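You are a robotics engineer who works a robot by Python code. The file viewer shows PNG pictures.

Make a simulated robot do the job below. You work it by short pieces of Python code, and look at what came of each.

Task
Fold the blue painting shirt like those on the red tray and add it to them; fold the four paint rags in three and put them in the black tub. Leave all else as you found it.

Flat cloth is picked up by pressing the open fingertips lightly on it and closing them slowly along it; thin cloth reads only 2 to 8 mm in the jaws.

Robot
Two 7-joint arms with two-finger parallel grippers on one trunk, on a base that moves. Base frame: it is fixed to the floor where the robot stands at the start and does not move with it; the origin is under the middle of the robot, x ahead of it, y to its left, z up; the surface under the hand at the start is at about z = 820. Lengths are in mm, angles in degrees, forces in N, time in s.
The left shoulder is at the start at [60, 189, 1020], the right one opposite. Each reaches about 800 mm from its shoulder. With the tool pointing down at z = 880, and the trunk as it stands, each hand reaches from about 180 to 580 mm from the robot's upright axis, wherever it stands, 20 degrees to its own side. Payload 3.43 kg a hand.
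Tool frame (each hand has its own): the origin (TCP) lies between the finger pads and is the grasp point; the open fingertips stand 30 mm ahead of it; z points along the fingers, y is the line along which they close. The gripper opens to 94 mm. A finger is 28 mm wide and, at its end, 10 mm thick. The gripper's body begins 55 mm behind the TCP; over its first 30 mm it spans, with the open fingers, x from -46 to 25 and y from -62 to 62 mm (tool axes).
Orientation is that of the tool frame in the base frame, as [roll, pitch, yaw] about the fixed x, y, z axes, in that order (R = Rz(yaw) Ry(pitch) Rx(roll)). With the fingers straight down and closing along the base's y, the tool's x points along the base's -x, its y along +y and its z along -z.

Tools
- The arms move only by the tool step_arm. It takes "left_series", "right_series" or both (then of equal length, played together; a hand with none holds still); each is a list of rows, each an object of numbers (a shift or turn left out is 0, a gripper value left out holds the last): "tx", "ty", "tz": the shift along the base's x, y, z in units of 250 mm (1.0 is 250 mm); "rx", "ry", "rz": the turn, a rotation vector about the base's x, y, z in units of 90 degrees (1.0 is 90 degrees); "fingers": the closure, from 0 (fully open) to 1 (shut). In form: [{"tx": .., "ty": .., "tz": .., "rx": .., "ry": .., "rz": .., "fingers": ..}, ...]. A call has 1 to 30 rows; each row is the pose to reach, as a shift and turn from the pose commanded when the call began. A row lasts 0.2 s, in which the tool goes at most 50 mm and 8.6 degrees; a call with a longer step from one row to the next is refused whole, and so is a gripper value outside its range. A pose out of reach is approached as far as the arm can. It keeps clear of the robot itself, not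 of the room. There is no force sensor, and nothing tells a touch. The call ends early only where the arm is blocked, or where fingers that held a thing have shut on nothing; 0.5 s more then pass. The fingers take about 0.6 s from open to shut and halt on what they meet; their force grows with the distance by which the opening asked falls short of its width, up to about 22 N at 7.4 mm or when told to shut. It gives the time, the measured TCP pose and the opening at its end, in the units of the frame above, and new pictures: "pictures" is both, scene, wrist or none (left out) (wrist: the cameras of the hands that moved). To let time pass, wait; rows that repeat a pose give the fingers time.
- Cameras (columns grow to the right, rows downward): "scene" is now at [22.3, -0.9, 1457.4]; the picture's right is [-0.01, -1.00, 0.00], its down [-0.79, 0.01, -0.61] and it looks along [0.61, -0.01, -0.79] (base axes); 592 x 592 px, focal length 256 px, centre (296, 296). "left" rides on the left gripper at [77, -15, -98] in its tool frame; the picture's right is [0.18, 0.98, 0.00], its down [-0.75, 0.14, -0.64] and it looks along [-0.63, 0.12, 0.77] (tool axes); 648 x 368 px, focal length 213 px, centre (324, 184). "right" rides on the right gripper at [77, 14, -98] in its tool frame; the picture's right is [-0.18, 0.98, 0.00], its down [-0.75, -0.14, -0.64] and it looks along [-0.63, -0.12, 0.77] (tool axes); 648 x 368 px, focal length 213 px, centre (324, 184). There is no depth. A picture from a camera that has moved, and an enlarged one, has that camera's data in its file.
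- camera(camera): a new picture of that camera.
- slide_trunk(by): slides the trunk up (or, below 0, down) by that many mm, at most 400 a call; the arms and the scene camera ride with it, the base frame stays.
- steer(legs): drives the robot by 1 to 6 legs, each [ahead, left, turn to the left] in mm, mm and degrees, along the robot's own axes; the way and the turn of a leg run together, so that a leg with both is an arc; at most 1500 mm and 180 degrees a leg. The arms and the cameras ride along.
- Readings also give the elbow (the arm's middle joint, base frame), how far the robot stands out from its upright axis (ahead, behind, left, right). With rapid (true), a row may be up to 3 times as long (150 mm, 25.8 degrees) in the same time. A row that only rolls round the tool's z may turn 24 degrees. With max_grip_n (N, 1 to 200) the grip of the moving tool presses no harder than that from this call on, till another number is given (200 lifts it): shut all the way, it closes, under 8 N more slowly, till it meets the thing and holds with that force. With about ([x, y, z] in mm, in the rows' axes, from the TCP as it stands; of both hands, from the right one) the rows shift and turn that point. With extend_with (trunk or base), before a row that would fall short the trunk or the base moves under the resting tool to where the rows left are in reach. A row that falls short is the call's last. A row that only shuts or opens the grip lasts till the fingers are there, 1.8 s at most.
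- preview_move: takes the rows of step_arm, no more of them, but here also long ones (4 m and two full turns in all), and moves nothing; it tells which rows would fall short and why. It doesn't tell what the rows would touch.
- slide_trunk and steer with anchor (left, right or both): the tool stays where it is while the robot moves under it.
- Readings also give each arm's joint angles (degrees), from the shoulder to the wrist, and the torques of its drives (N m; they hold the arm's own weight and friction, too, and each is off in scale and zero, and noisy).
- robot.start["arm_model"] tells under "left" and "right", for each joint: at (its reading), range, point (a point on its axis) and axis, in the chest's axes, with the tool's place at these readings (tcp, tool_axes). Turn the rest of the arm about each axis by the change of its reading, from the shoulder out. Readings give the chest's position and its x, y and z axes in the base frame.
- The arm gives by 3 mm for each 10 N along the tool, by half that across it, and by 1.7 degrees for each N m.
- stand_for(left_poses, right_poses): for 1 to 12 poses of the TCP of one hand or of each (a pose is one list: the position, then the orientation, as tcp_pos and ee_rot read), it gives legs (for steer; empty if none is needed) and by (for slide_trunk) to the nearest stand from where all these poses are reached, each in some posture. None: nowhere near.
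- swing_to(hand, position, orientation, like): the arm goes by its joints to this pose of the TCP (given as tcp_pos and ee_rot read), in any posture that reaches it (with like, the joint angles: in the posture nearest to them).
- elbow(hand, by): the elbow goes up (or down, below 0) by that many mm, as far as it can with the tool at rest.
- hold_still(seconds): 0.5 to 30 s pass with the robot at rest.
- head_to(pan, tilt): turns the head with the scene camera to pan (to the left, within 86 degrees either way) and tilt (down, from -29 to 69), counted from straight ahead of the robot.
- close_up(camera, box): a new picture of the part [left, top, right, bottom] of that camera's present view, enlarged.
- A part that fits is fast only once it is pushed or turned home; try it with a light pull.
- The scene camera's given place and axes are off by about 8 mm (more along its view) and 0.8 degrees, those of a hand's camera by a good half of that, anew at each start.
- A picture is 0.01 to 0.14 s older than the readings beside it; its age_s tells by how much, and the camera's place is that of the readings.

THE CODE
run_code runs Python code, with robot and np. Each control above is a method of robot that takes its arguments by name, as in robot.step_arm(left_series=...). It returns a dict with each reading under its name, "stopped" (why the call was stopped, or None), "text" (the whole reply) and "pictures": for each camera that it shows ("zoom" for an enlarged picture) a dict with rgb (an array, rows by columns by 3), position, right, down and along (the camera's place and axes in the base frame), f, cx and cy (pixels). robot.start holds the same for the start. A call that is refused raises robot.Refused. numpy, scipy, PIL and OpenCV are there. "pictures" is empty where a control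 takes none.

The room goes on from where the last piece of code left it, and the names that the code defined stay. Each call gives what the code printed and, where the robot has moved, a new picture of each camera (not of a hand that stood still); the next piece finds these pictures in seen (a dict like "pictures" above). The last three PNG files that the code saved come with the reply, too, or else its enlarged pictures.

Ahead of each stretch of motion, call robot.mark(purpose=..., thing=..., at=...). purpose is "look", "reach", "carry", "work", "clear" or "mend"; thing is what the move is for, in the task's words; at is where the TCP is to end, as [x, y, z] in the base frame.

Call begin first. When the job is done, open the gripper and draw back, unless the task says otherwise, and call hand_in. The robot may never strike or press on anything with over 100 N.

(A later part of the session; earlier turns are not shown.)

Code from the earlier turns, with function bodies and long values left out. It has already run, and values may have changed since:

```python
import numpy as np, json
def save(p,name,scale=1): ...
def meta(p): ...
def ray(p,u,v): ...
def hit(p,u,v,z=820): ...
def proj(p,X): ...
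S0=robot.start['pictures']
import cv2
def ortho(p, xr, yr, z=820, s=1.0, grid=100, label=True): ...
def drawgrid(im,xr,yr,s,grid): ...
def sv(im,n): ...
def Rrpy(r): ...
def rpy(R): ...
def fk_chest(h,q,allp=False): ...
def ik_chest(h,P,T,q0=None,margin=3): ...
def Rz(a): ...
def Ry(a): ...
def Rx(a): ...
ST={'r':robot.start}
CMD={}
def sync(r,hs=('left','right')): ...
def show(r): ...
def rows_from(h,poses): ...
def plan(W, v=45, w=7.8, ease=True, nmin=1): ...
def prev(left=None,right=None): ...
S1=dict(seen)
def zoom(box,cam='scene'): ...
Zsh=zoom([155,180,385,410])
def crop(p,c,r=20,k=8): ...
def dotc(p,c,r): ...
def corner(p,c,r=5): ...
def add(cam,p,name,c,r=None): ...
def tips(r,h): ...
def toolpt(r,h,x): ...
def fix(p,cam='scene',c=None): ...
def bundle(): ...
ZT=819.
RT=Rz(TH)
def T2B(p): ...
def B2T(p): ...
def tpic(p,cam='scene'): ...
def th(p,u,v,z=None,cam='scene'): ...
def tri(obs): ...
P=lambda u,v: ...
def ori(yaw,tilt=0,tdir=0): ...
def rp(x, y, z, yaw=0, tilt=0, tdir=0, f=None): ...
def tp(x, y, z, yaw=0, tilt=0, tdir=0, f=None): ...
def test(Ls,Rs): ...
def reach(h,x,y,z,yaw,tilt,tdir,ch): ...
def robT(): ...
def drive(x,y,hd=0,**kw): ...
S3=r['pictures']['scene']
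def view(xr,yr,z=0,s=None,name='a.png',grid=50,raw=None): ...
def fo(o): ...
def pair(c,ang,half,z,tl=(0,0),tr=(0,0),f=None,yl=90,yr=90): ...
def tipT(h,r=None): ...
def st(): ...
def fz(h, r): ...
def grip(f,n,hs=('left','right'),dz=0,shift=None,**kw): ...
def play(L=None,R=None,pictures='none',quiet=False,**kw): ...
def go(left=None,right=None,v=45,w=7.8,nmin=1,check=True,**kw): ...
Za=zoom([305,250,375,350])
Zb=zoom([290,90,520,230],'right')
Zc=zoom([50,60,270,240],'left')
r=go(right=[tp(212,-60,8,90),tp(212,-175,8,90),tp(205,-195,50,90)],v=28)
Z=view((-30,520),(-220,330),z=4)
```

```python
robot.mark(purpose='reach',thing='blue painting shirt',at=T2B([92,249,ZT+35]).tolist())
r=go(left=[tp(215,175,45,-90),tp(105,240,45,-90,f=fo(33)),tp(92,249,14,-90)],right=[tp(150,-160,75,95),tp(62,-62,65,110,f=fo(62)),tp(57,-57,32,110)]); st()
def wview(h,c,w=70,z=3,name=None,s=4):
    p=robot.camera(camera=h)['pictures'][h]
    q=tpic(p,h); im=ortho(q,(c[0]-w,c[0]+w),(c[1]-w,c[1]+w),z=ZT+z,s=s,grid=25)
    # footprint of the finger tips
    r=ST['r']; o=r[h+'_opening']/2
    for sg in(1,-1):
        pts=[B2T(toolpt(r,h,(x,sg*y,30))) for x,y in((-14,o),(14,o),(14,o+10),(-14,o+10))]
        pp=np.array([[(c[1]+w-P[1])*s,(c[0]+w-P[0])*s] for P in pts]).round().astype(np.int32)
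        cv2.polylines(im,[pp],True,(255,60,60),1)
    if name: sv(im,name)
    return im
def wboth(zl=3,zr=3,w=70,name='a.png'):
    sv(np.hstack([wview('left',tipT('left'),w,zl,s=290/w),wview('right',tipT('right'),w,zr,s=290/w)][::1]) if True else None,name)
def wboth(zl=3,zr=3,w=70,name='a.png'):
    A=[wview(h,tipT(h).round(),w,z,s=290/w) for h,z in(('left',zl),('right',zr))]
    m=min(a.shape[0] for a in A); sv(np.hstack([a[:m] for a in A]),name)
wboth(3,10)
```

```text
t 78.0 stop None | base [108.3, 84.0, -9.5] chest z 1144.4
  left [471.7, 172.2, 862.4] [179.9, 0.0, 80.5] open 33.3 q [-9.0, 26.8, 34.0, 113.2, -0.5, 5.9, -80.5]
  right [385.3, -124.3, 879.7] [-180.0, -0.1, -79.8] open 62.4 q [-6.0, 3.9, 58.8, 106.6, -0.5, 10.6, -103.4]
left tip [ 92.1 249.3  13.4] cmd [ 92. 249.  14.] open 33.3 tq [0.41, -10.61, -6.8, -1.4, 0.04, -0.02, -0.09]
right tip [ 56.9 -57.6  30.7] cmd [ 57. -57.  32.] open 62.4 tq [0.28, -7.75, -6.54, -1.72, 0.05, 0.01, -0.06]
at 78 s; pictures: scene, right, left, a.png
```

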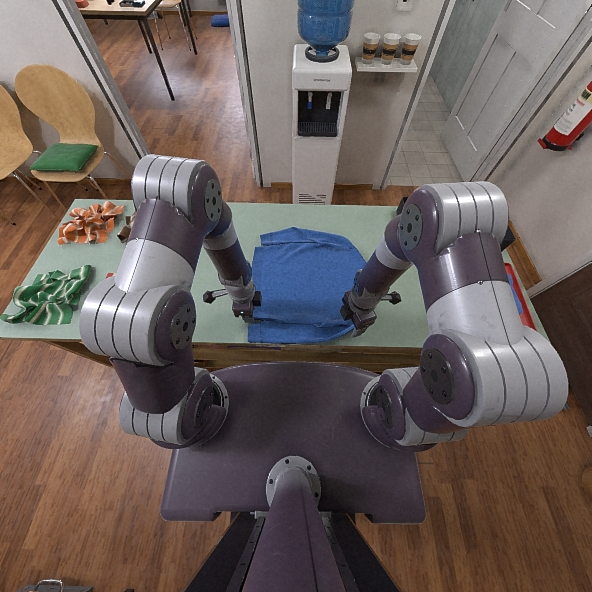

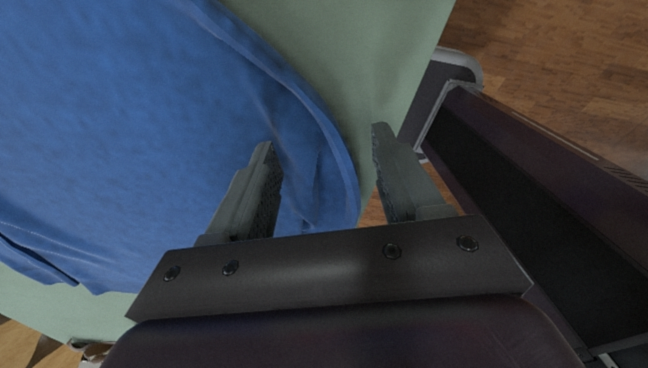

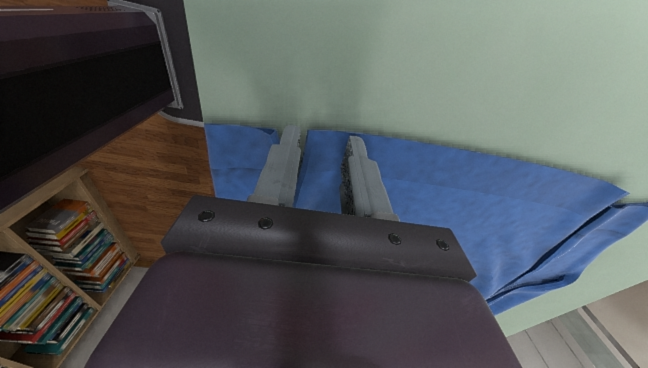

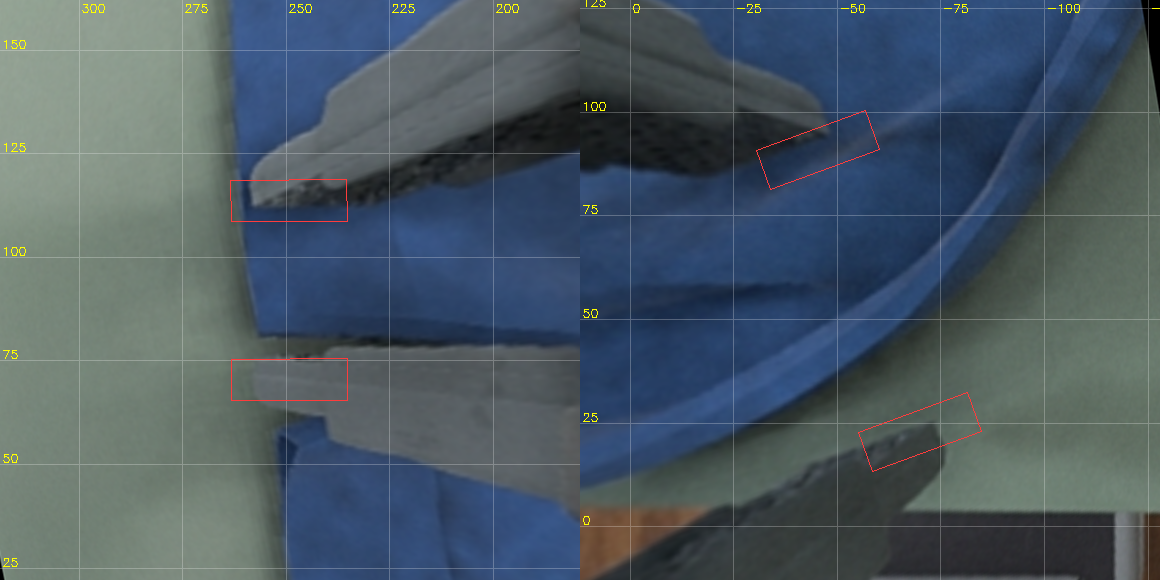

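```python
def pinch(inner,n=5,t=6,**kw):
    # inner: hand -> table-frame direction (2D) toward the finger that stays put (None: symmetric)
    D={}
    for h,d in inner.items():
        P,R,f0=CMD[h]; o=ST['r'][h+'_opening']; s=np.zeros(3)
        if d is not None:
            y=R[:,1].copy(); dd=RT@np.array([d[0],d[1],0.]); k=np.linalg.norm(dd)
            s=y*np.sign(y@dd)*max(o-t,0)/2*min(k,1)
        D[h]=[(P+s*(i+1)/n,R,f0+(fo(t)-f0)*(i+1)/n) for i in range(n)]+[(P+s,R,1.0)]
    return play(D.get('left'),D.get('right'),**kw)
robot.mark(purpose='work',thing='blue painting shirt',at=T2B([105,245,ZT+32]).tolist())
r=go(left=[tp(95,245,2.5,-90)],right=[tp(52,-58,18,110,f=fo(44)),tp(52,-58,2.5,110)][1:] if False else [tp(52,-58,2.5,110,f=fo(44))],v=12,quiet=True); st()
r=pinch({'left':(1,0),'right':(1,0)}); st()
Z=zoom([220,250,400,370]); save(Z,'a.png',1.8)
```

```text
left tip [ 95.2 245.9   4.5] cmd [ 95.  245.    2.5] open 33.0 tq [-0.21, -9.71, -5.7, -1.4, -0.05, -0.43, -0.09]
right tip [ 53.5 -58.4   3.8] cmd [ 52.  -58.    2.5] open 43.9 tq [0.08, -5.99, -3.47, 0.38, 0.11, 0.54, -0.11]
t 85.5 stop None | base [108.3, 83.9, -9.5] chest z 1140.2
  left [485.8, 165.4, 853.6] [179.7, -0.2, 80.2] open 6.6 q [-9.4, 29.3, 32.9, 109.8, -2.1, 7.7, -78.8]
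  right [397.1, -121.4, 853.0] [-179.9, 0.0, -79.9] open 5.9 q [-6.6, 9.5, 60.2, 101.0, 0.2, 9.2, -103.3]
left tip [107.2 245.1   4.6] cmd [108.5 245.    2.5] open 6.6 tq [0.57, -10.15, -6.56, -2.3, 0.0, -0.67, -0.08]
right tip [ 68.  -52.7   4. ] cmd [ 69.8 -51.5   2.5] open 5.9 tq [0.15, -7.86, -6.43, -2.73, 0.12, -0.74, -0.04]
at 86 s; pictures: scene, right, left, a.png
```

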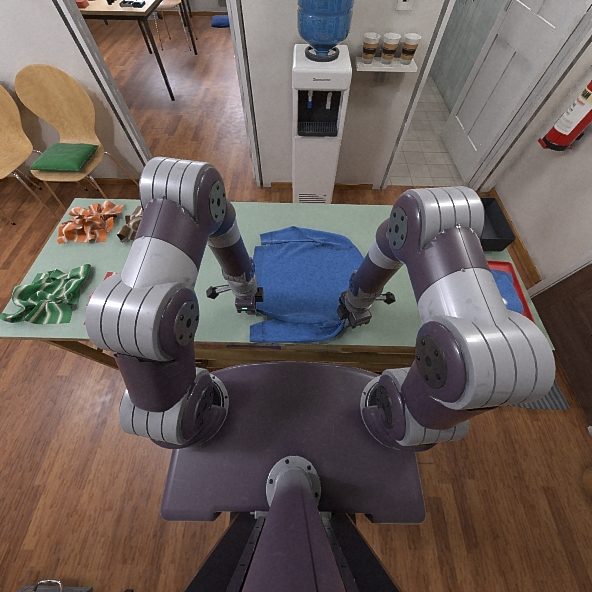

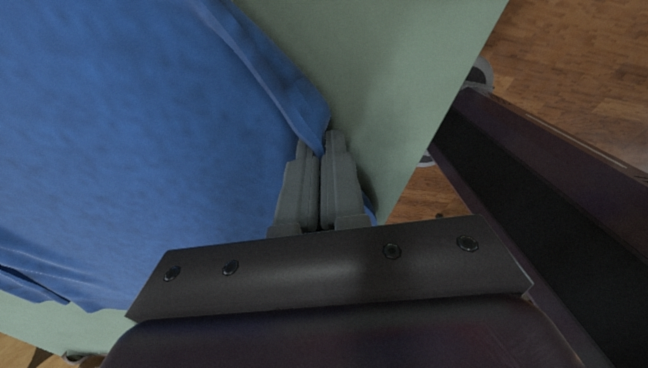

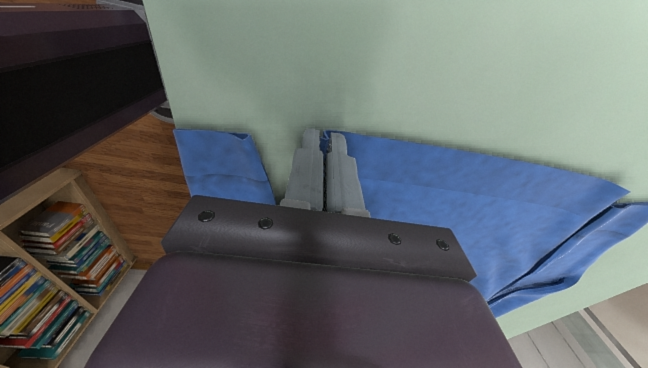

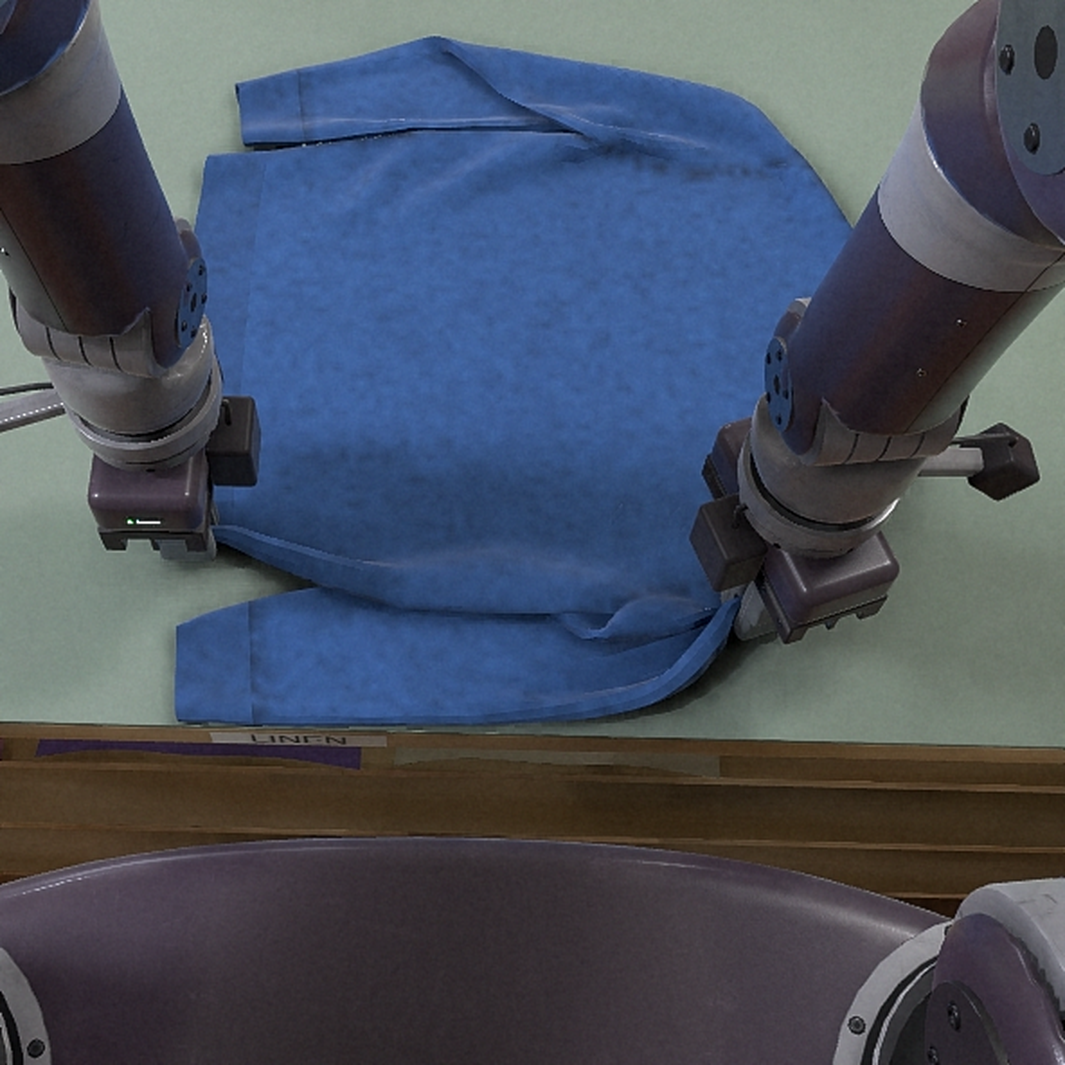

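```python
robot.mark(purpose='work',thing='blue painting shirt',at=T2B([168,246,ZT+50]).tolist())
r=go(left=[tp(116,246,28,-90),tp(138,246,40,-90,-8),tp(158,246,34,-90,-18),tp(168,246,22,-90,-24)],
     right=[tp(88,-55,55,104),tp(145,-60,80,92,-3),tp(200,-62,58,80,-10),tp(222,-62,28,72,-14)],v=25,w=6); st()
Z=zoom([220,235,400,370]); save(Z,'a.png',1.8)
Z=view((-30,520),(-220,330),z=8,name='b.png')
```

```text
t 88.2 stop None | base [108.3, 83.9, -9.5] chest z 1144.2
  left [557.9, 154.0, 868.1] [-156.3, -0.3, 80.3] open 3.3 q [-6.2, 52.5, 15.4, 80.2, 2.6, 55.4, -85.8]
  right [554.4, -158.6, 875.3] [166.5, -4.4, -117.3] open 5.9 q [-2.4, 44.8, 30.9, 64.9, 0.8, 53.4, -69.9]
left tip [168.  246.   21.6] cmd [168. 246.  22.] open 3.3 tq [0.52, -15.51, -8.26, -2.51, -0.06, 0.42, -0.08]
right tip [222.  -62.9  27.2] cmd [222. -62.  28.] open 5.9 tq [0.47, -15.71, -8.54, -3.44, -0.12, 0.22, -0.09]
at 88 s; pictures: scene, right, left, a.png, b.png
```

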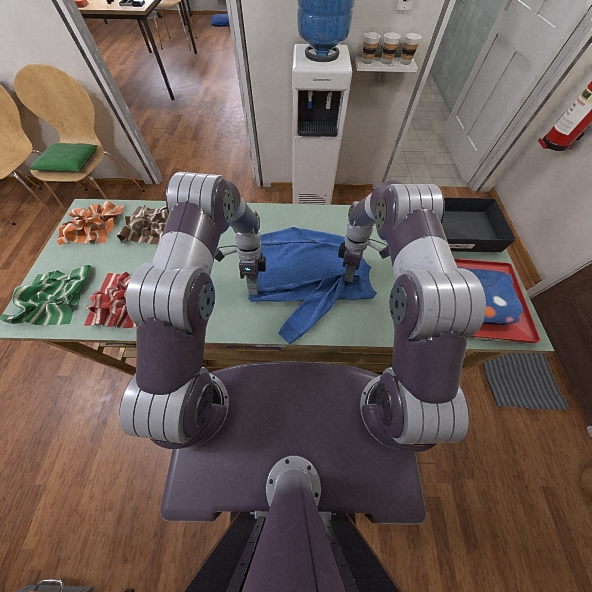

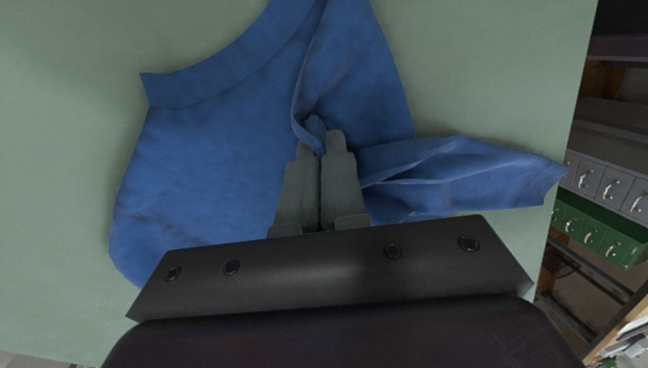

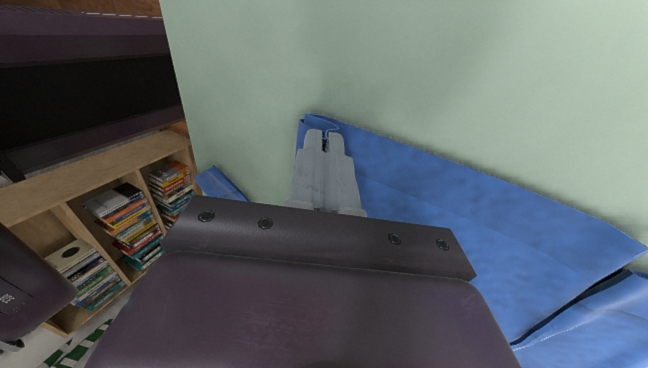

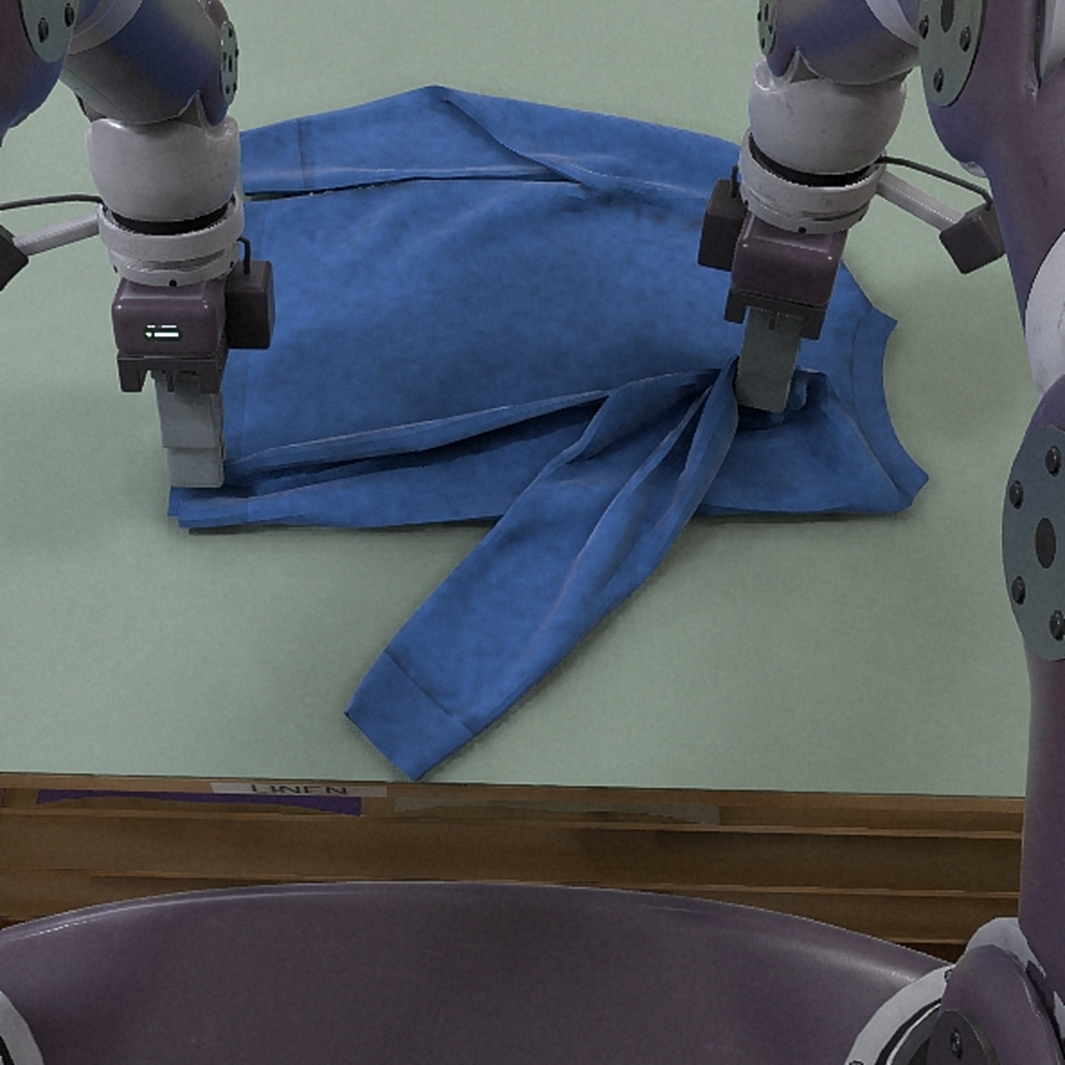

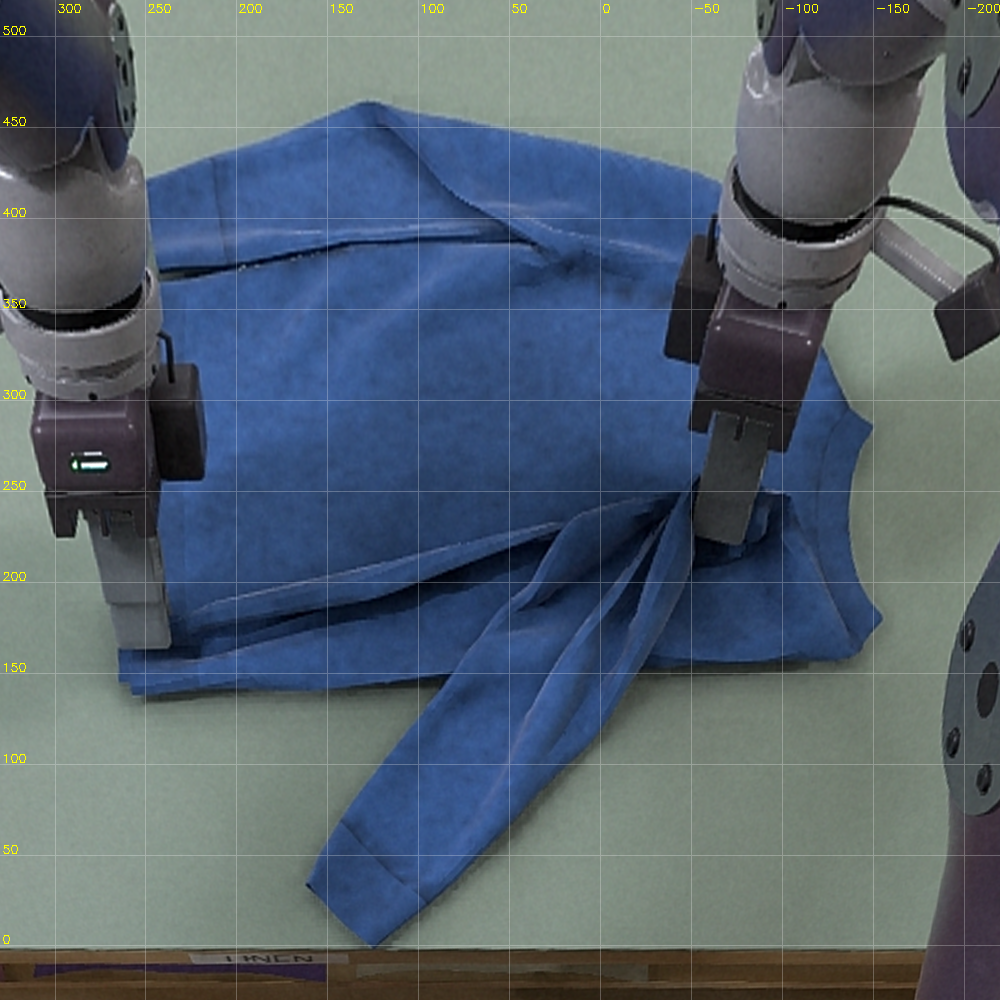

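```python
robot.mark(purpose='reach',thing='blue painting shirt',at=T2B([26,137,ZT+35]).tolist())
r=go(left=[tp(170,246,18,-90,-16,f=fo(8)),tp(178,246,17,-90,-4,f=fo(22)),tp(215,246,16,-90,0),tp(215,240,55,-95),tp(60,160,60,-125,f=fo(38)),tp(26,137,14,-131)],
     right=[tp(219,-62,25,72,-14),tp(214,-62,22,72,-12)]+[(None,None,None)]*4,v=35,w=7); st()
Z=view((-30,520),(-220,330),z=8,name='b.png')
sv(wview('left',tipT('left').round(),70,3),'a.png')
```

```text
t 91.6 stop None | base [108.4, 84.0, -9.5] chest z 1143.9
  left [388.6, 72.6, 862.8] [179.9, -0.1, 39.5] open 36.6 q [-35.4, 27.4, 31.4, 119.4, -4.2, 1.6, -91.4]
  right [545.5, -157.7, 869.5] [168.7, -3.6, -117.4] open 5.6 q [-2.5, 41.8, 33.7, 68.3, 0.8, 48.0, -69.9]
left tip [ 27.  137.1  13.8] cmd [ 26. 137.  14.] open 36.6 tq [0.71, -10.92, -5.8, -0.96, 0.06, -0.09, -0.09]
right tip [214.2 -63.4  21.1] cmd [214. -62.  22.] open 5.6 tq [0.31, -14.06, -8.66, -3.43, -0.02, 0.4, -0.03]
at 92 s; pictures: scene, right, left, b.png, a.png
```

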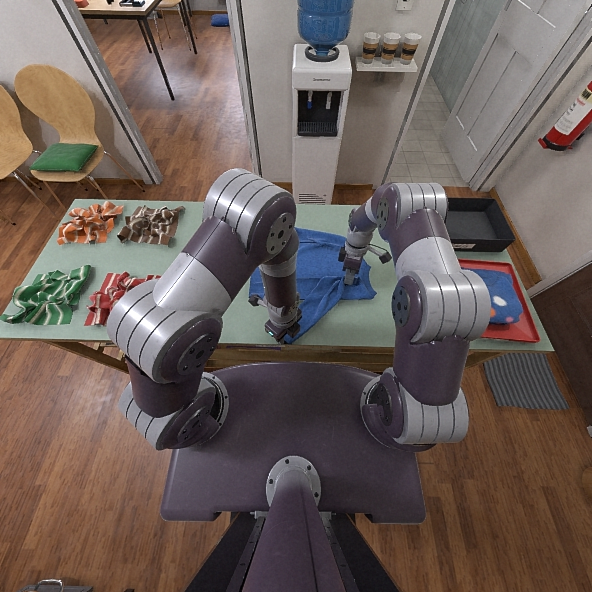

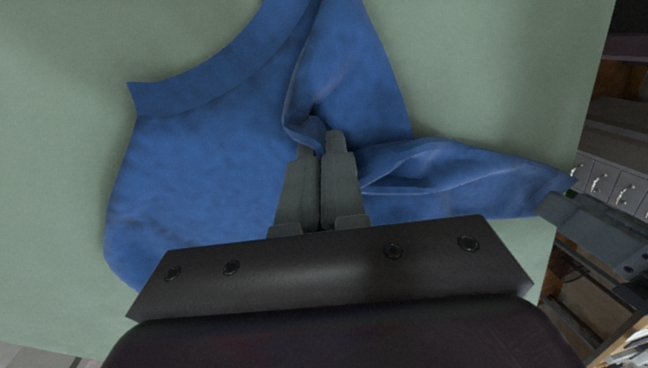

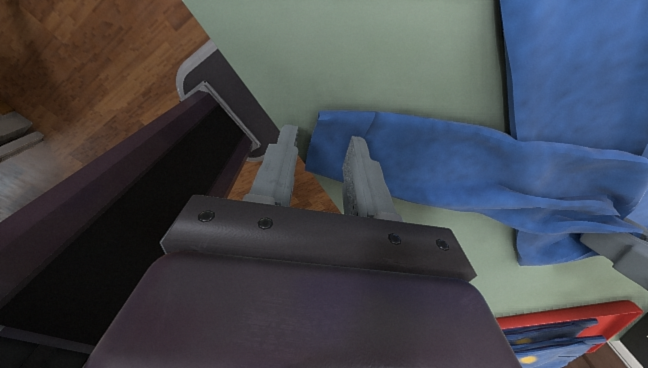

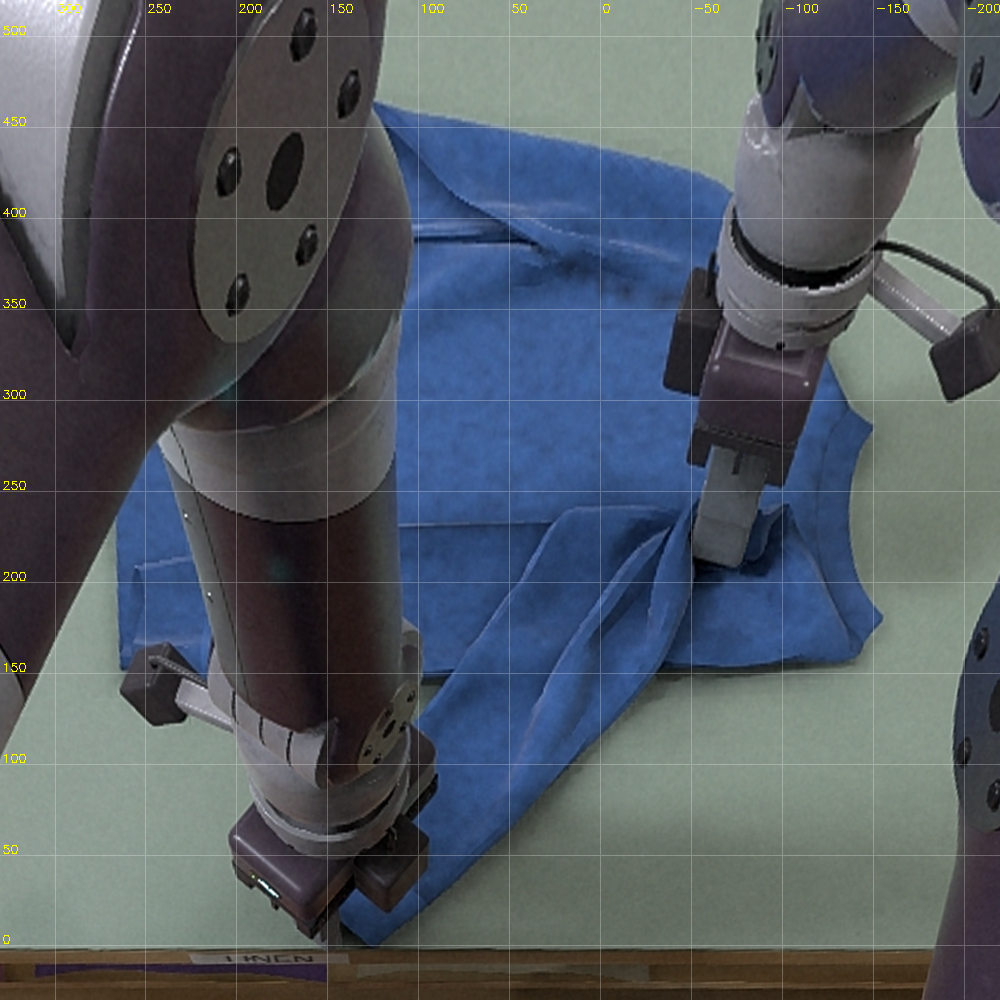

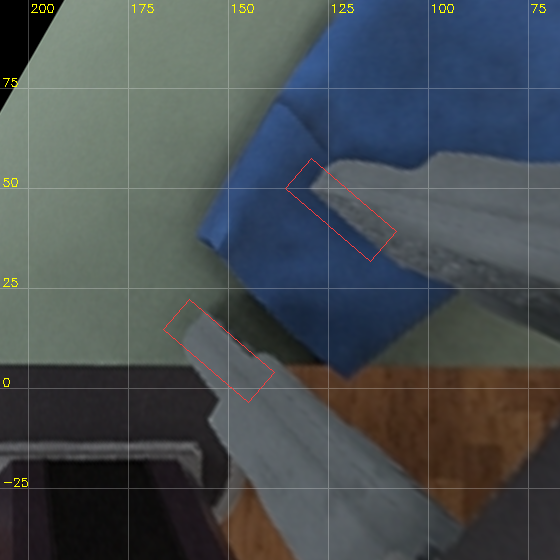

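```python
robot.mark(purpose='work',thing='blue painting shirt',at=T2B([210,210,ZT+45]).tolist())
r=go(left=[tp(28,134,2.5,-131)],v=12,quiet=True); st()
r=pinch({'left':(0.75,-0.66)},n=4); st()
if r['left_opening']>1.5:
    r=go(left=[tp(48,128,45,-133),tp(120,180,70,-148),tp(195,205,50,-163),tp(208,208,24,-167)],v=32,w=7); st()
Z=view((-30,520),(-220,330),z=8,name='b.png')
```

```text
left tip [ 28.4 134.1   4.4] cmd [ 28.  134.    2.5] open 38.3 tq [0.41, -10.06, -6.23, -1.52, 0.08, -0.62, -0.13]
right tip [214.  -63.3  21.2] cmd [214. -62.  22.] open 5.6 tq [0.39, -14.14, -8.66, -3.39, 0.04, 0.38, -0.06]
t 94.4 stop None | base [108.4, 83.9, -9.5] chest z 1144.1
  left [399.4, 57.0, 853.4] [179.8, -0.1, 39.4] open 3.0 q [-36.1, 30.8, 30.4, 115.2, -2.5, 3.4, -92.6]
  right [545.3, -157.6, 869.7] [168.7, -3.6, -117.4] open 5.6 q [-2.5, 41.9, 33.6, 68.2, 0.8, 48.1, -69.9]
left tip [ 40.3 123.5   4.4] cmd [ 40.2 123.4   2.5] open 3.0 tq [0.27, -9.56, -5.22, -1.22, -0.04, -0.39, -0.02]
right tip [214.  -63.4  21.3] cmd [214. -62.  22.] open 5.6 tq [0.3, -14.87, -8.42, -3.14, 0.0, 0.32, -0.04]
t 96.8 stop None | base [108.4, 84.0, -9.5] chest z 1144.0
  left [579.4, 111.8, 872.9] [179.8, -0.1, 3.3] open 2.6 q [-12.1, 42.3, 18.8, 93.4, 0.3, 25.3, -155.4]
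  right [545.3, -157.5, 869.8] [168.7, -3.6, -117.4] open 5.6 q [-2.5, 41.6, 33.8, 68.5, 0.8, 47.9, -69.9]
left tip [208.4 207.8  23.9] cmd [208. 208.  24.] open 2.6 tq [0.17, -14.05, -8.07, -3.14, -0.07, -0.18, -0.05]
right tip [214.  -63.3  21.4] cmd [214. -62.  22.] open 5.6 tq [0.37, -13.96, -8.53, -3.53, 0.04, 0.39, -0.05]
at 97 s; pictures: scene, left, b.png
```

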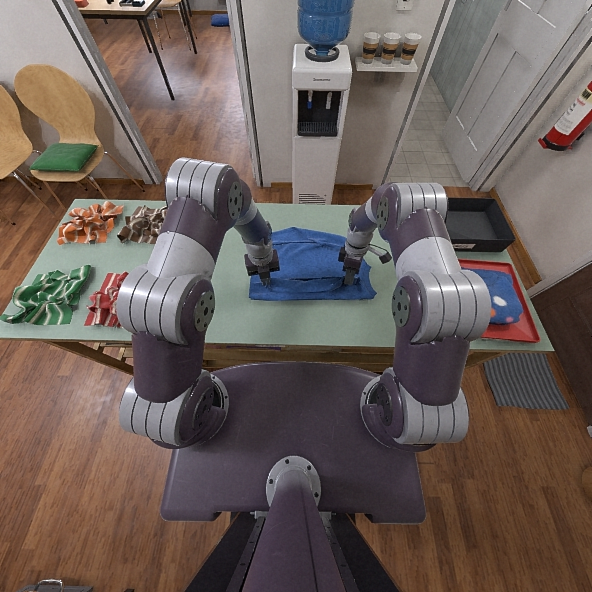

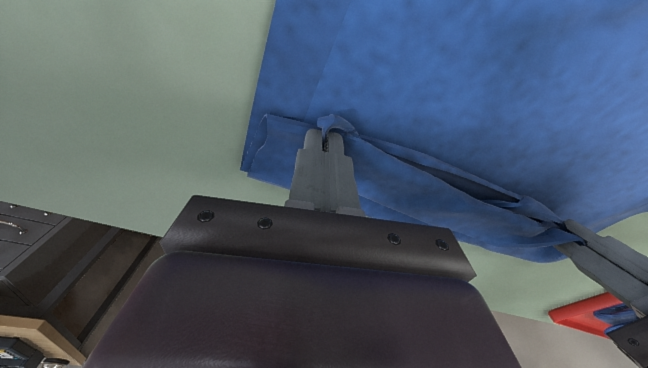

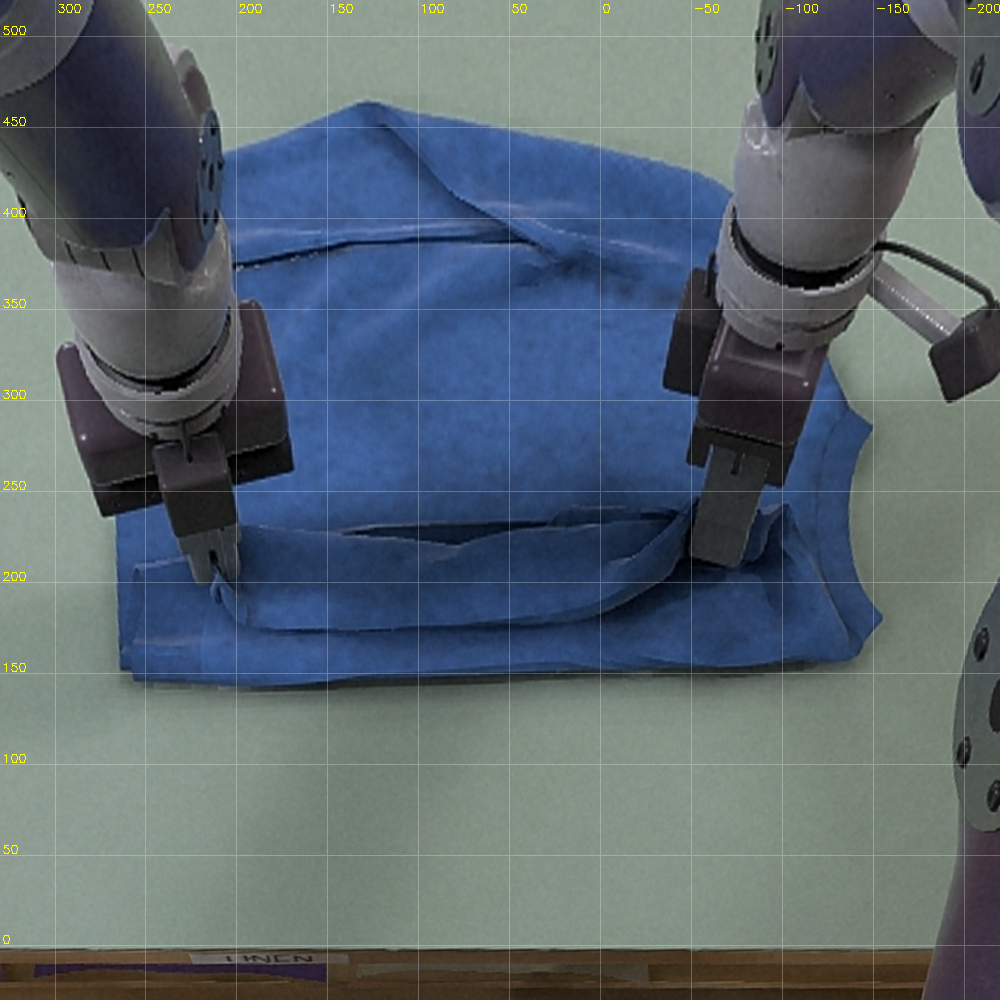

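```python
def xz(p,u,v,cam='scene'):
    q=tpic(p,cam); d=ray(q,u,v); return q['position'][[0,2]].round(0), round(d[0]/-d[2],4)
def colprofile(p,cam,y,name=None):
    pass
# same stretch of the table front from several places: resample as (y, ray slope)
def slopeview(p,cam,yr,kr,y_at=0):
    q=tpic(p,cam); o=q['position']
    ks=np.linspace(kr[1],kr[0],300); ys=np.linspace(yr[1],yr[0],400)
    K,Y=np.meshgrid(ks,ys,indexing='ij'); H=o[2]-500
    P=np.stack([o[0]+K*H,Y,np.full_like(K,500)],-1); uv=proj(q,P)
    im=cv2.remap(np.ascontiguousarray(p['rgb']),(uv[...,0]-.5).astype(np.float32),(uv[...,1]-.5).astype(np.float32),cv2.INTER_CUBIC)
    im=np.clip(im.astype(float)*1.8,0,255).astype(np.uint8)
    for k in np.arange(np.ceil(kr[0]*20)/20,kr[1],0.05):
        v=int((kr[1]-k)/(kr[1]-kr[0])*299); cv2.line(im,(0,v),(25,v),(255,255,0),1); cv2.putText(im,'%.2f'%k,(28,v+4),0,0.4,(255,255,0),1)
    cv2.putText(im,'%d %d'%(o[0],o[2]),(280,15),0,0.5,(255,255,255),1)
    return im
A=[slopeview(Zsh,'scene',(-250,150),(0.2,0.45)),slopeview(S0['scene'],'scene',(-250,150),(0.22,0.52)),slopeview(S0['right'],'right',(-400,0),(0.05,0.35)),slopeview(S1['right'],'right',(-400,0),(0.0,0.3))]
sv(cv2.resize(np.vstack([np.hstack(A[:2]),np.hstack(A[2:])]),None,fx=1.6,fy=1.6),'a.png')
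save(S3,'b.png',2)
for ch in (1100,1130,1160,1200):
    print(ch,max(x for x in range(560,640,4) if reach('left',x,150,823,-90,0,0,ch)[0]<1))
```

```text
1100 600
1130 608
1160 612
1200 612
at 97 s; pictures: a.png, b.png
```

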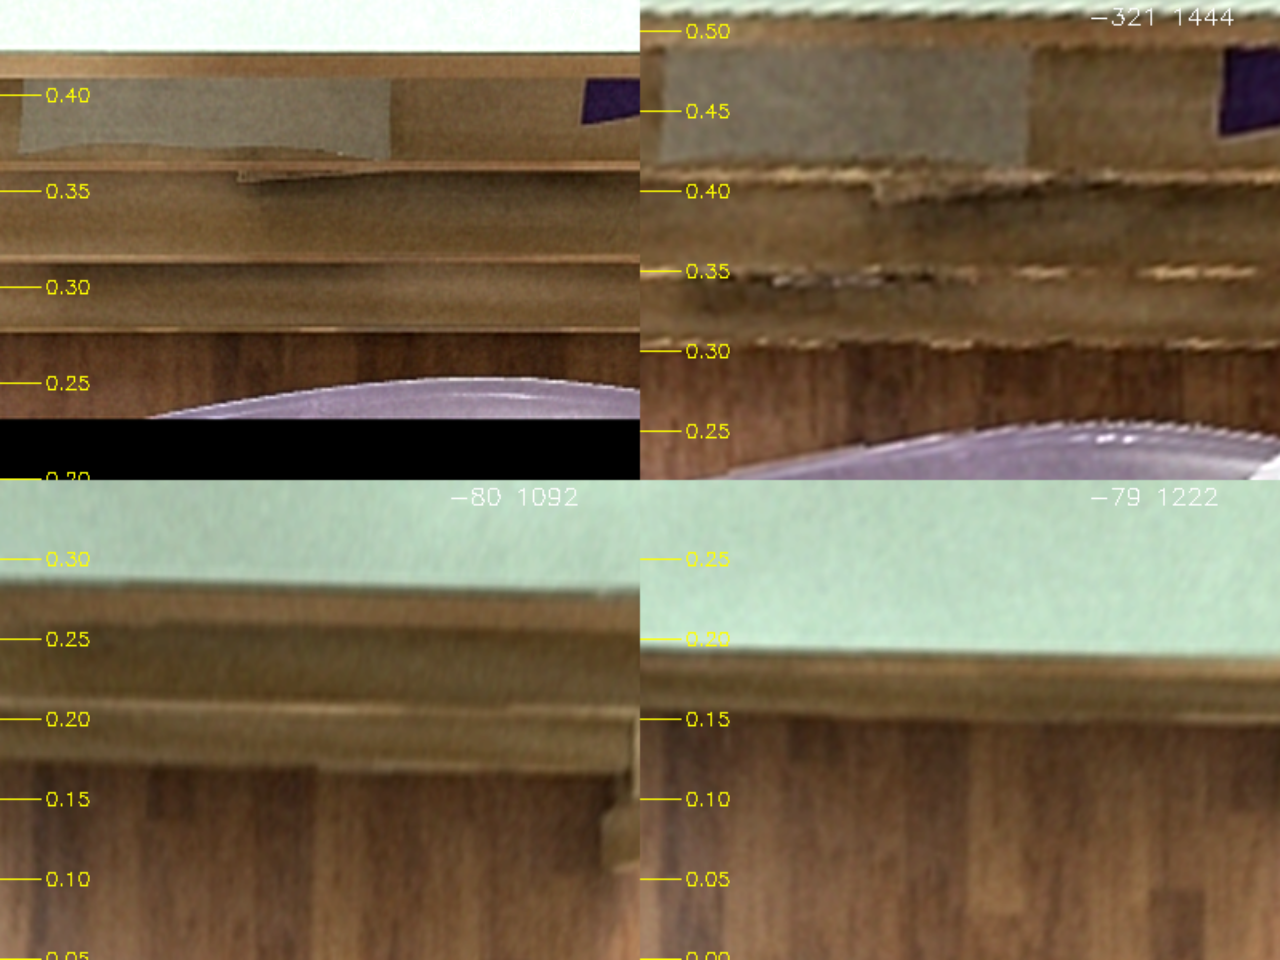

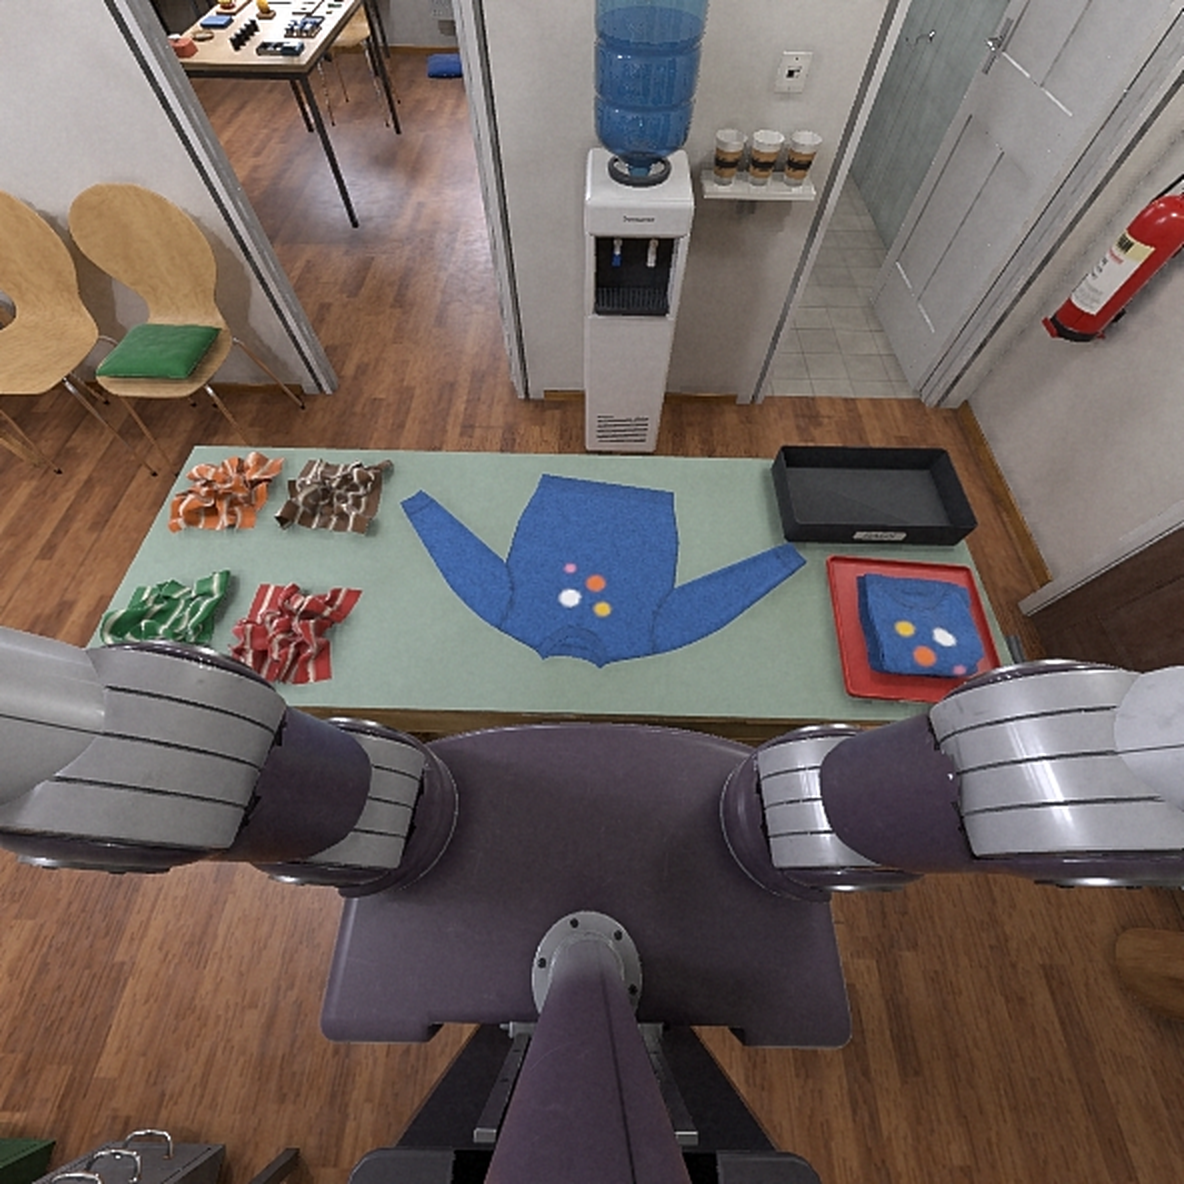

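```python
robot.mark(purpose='clear',thing='blue painting shirt',at=T2B([240,290,ZT+130]).tolist())
r=go(left=[tp(208,209,16,-167,f=fo(8)),tp(208,214,17,-167,f=fo(26)),tp(210,226,45,-163),tp(235,290,100,-120,f=fo(45))],
     right=[tp(214,-62,18,72,-10,f=fo(10)),tp(215,-62,19,72,-8,f=fo(28)),tp(222,-64,50,72,-4),tp(260,-130,100,70,f=fo(50))],v=30,w=7)
robot.mark(purpose='reach',thing='blue painting shirt',at=T2B([360,245,ZT+35]).tolist())
r=drive(-196,101)
Z=view((80,520),(-220,330),z=6,name='a.png',raw='b.png')
```

```text
t 99.1 stop None | base [108.4, 83.9, -9.5] chest z 1143.9
  left [619.7, 188.7, 948.0] [179.7, 0.2, 50.4] open 43.9 q [-0.4, 35.7, 14.3, 92.8, 0.5, 36.9, -120.1]
  right [573.8, -231.0, 948.0] [-179.9, -0.1, -119.9] open 48.8 q [6.0, 31.0, 32.1, 71.8, -0.2, 44.9, -75.5]
t 100.7 stop None | base [155.6, 79.6, -9.7] chest z 1144.0
  left [674.3, 178.2, 948.7] [179.6, 0.0, 50.1] open 43.9 q [-0.4, 35.5, 14.4, 92.9, 0.4, 36.7, -120.2]
  right [627.2, -241.0, 948.7] [-179.8, -0.2, -120.0] open 48.8 q [5.9, 30.8, 32.2, 72.0, -0.3, 44.7, -75.4]
table pose [-203.9  104.7    0. ]
at 101 s; pictures: scene, right, left, a.png, b.png
```

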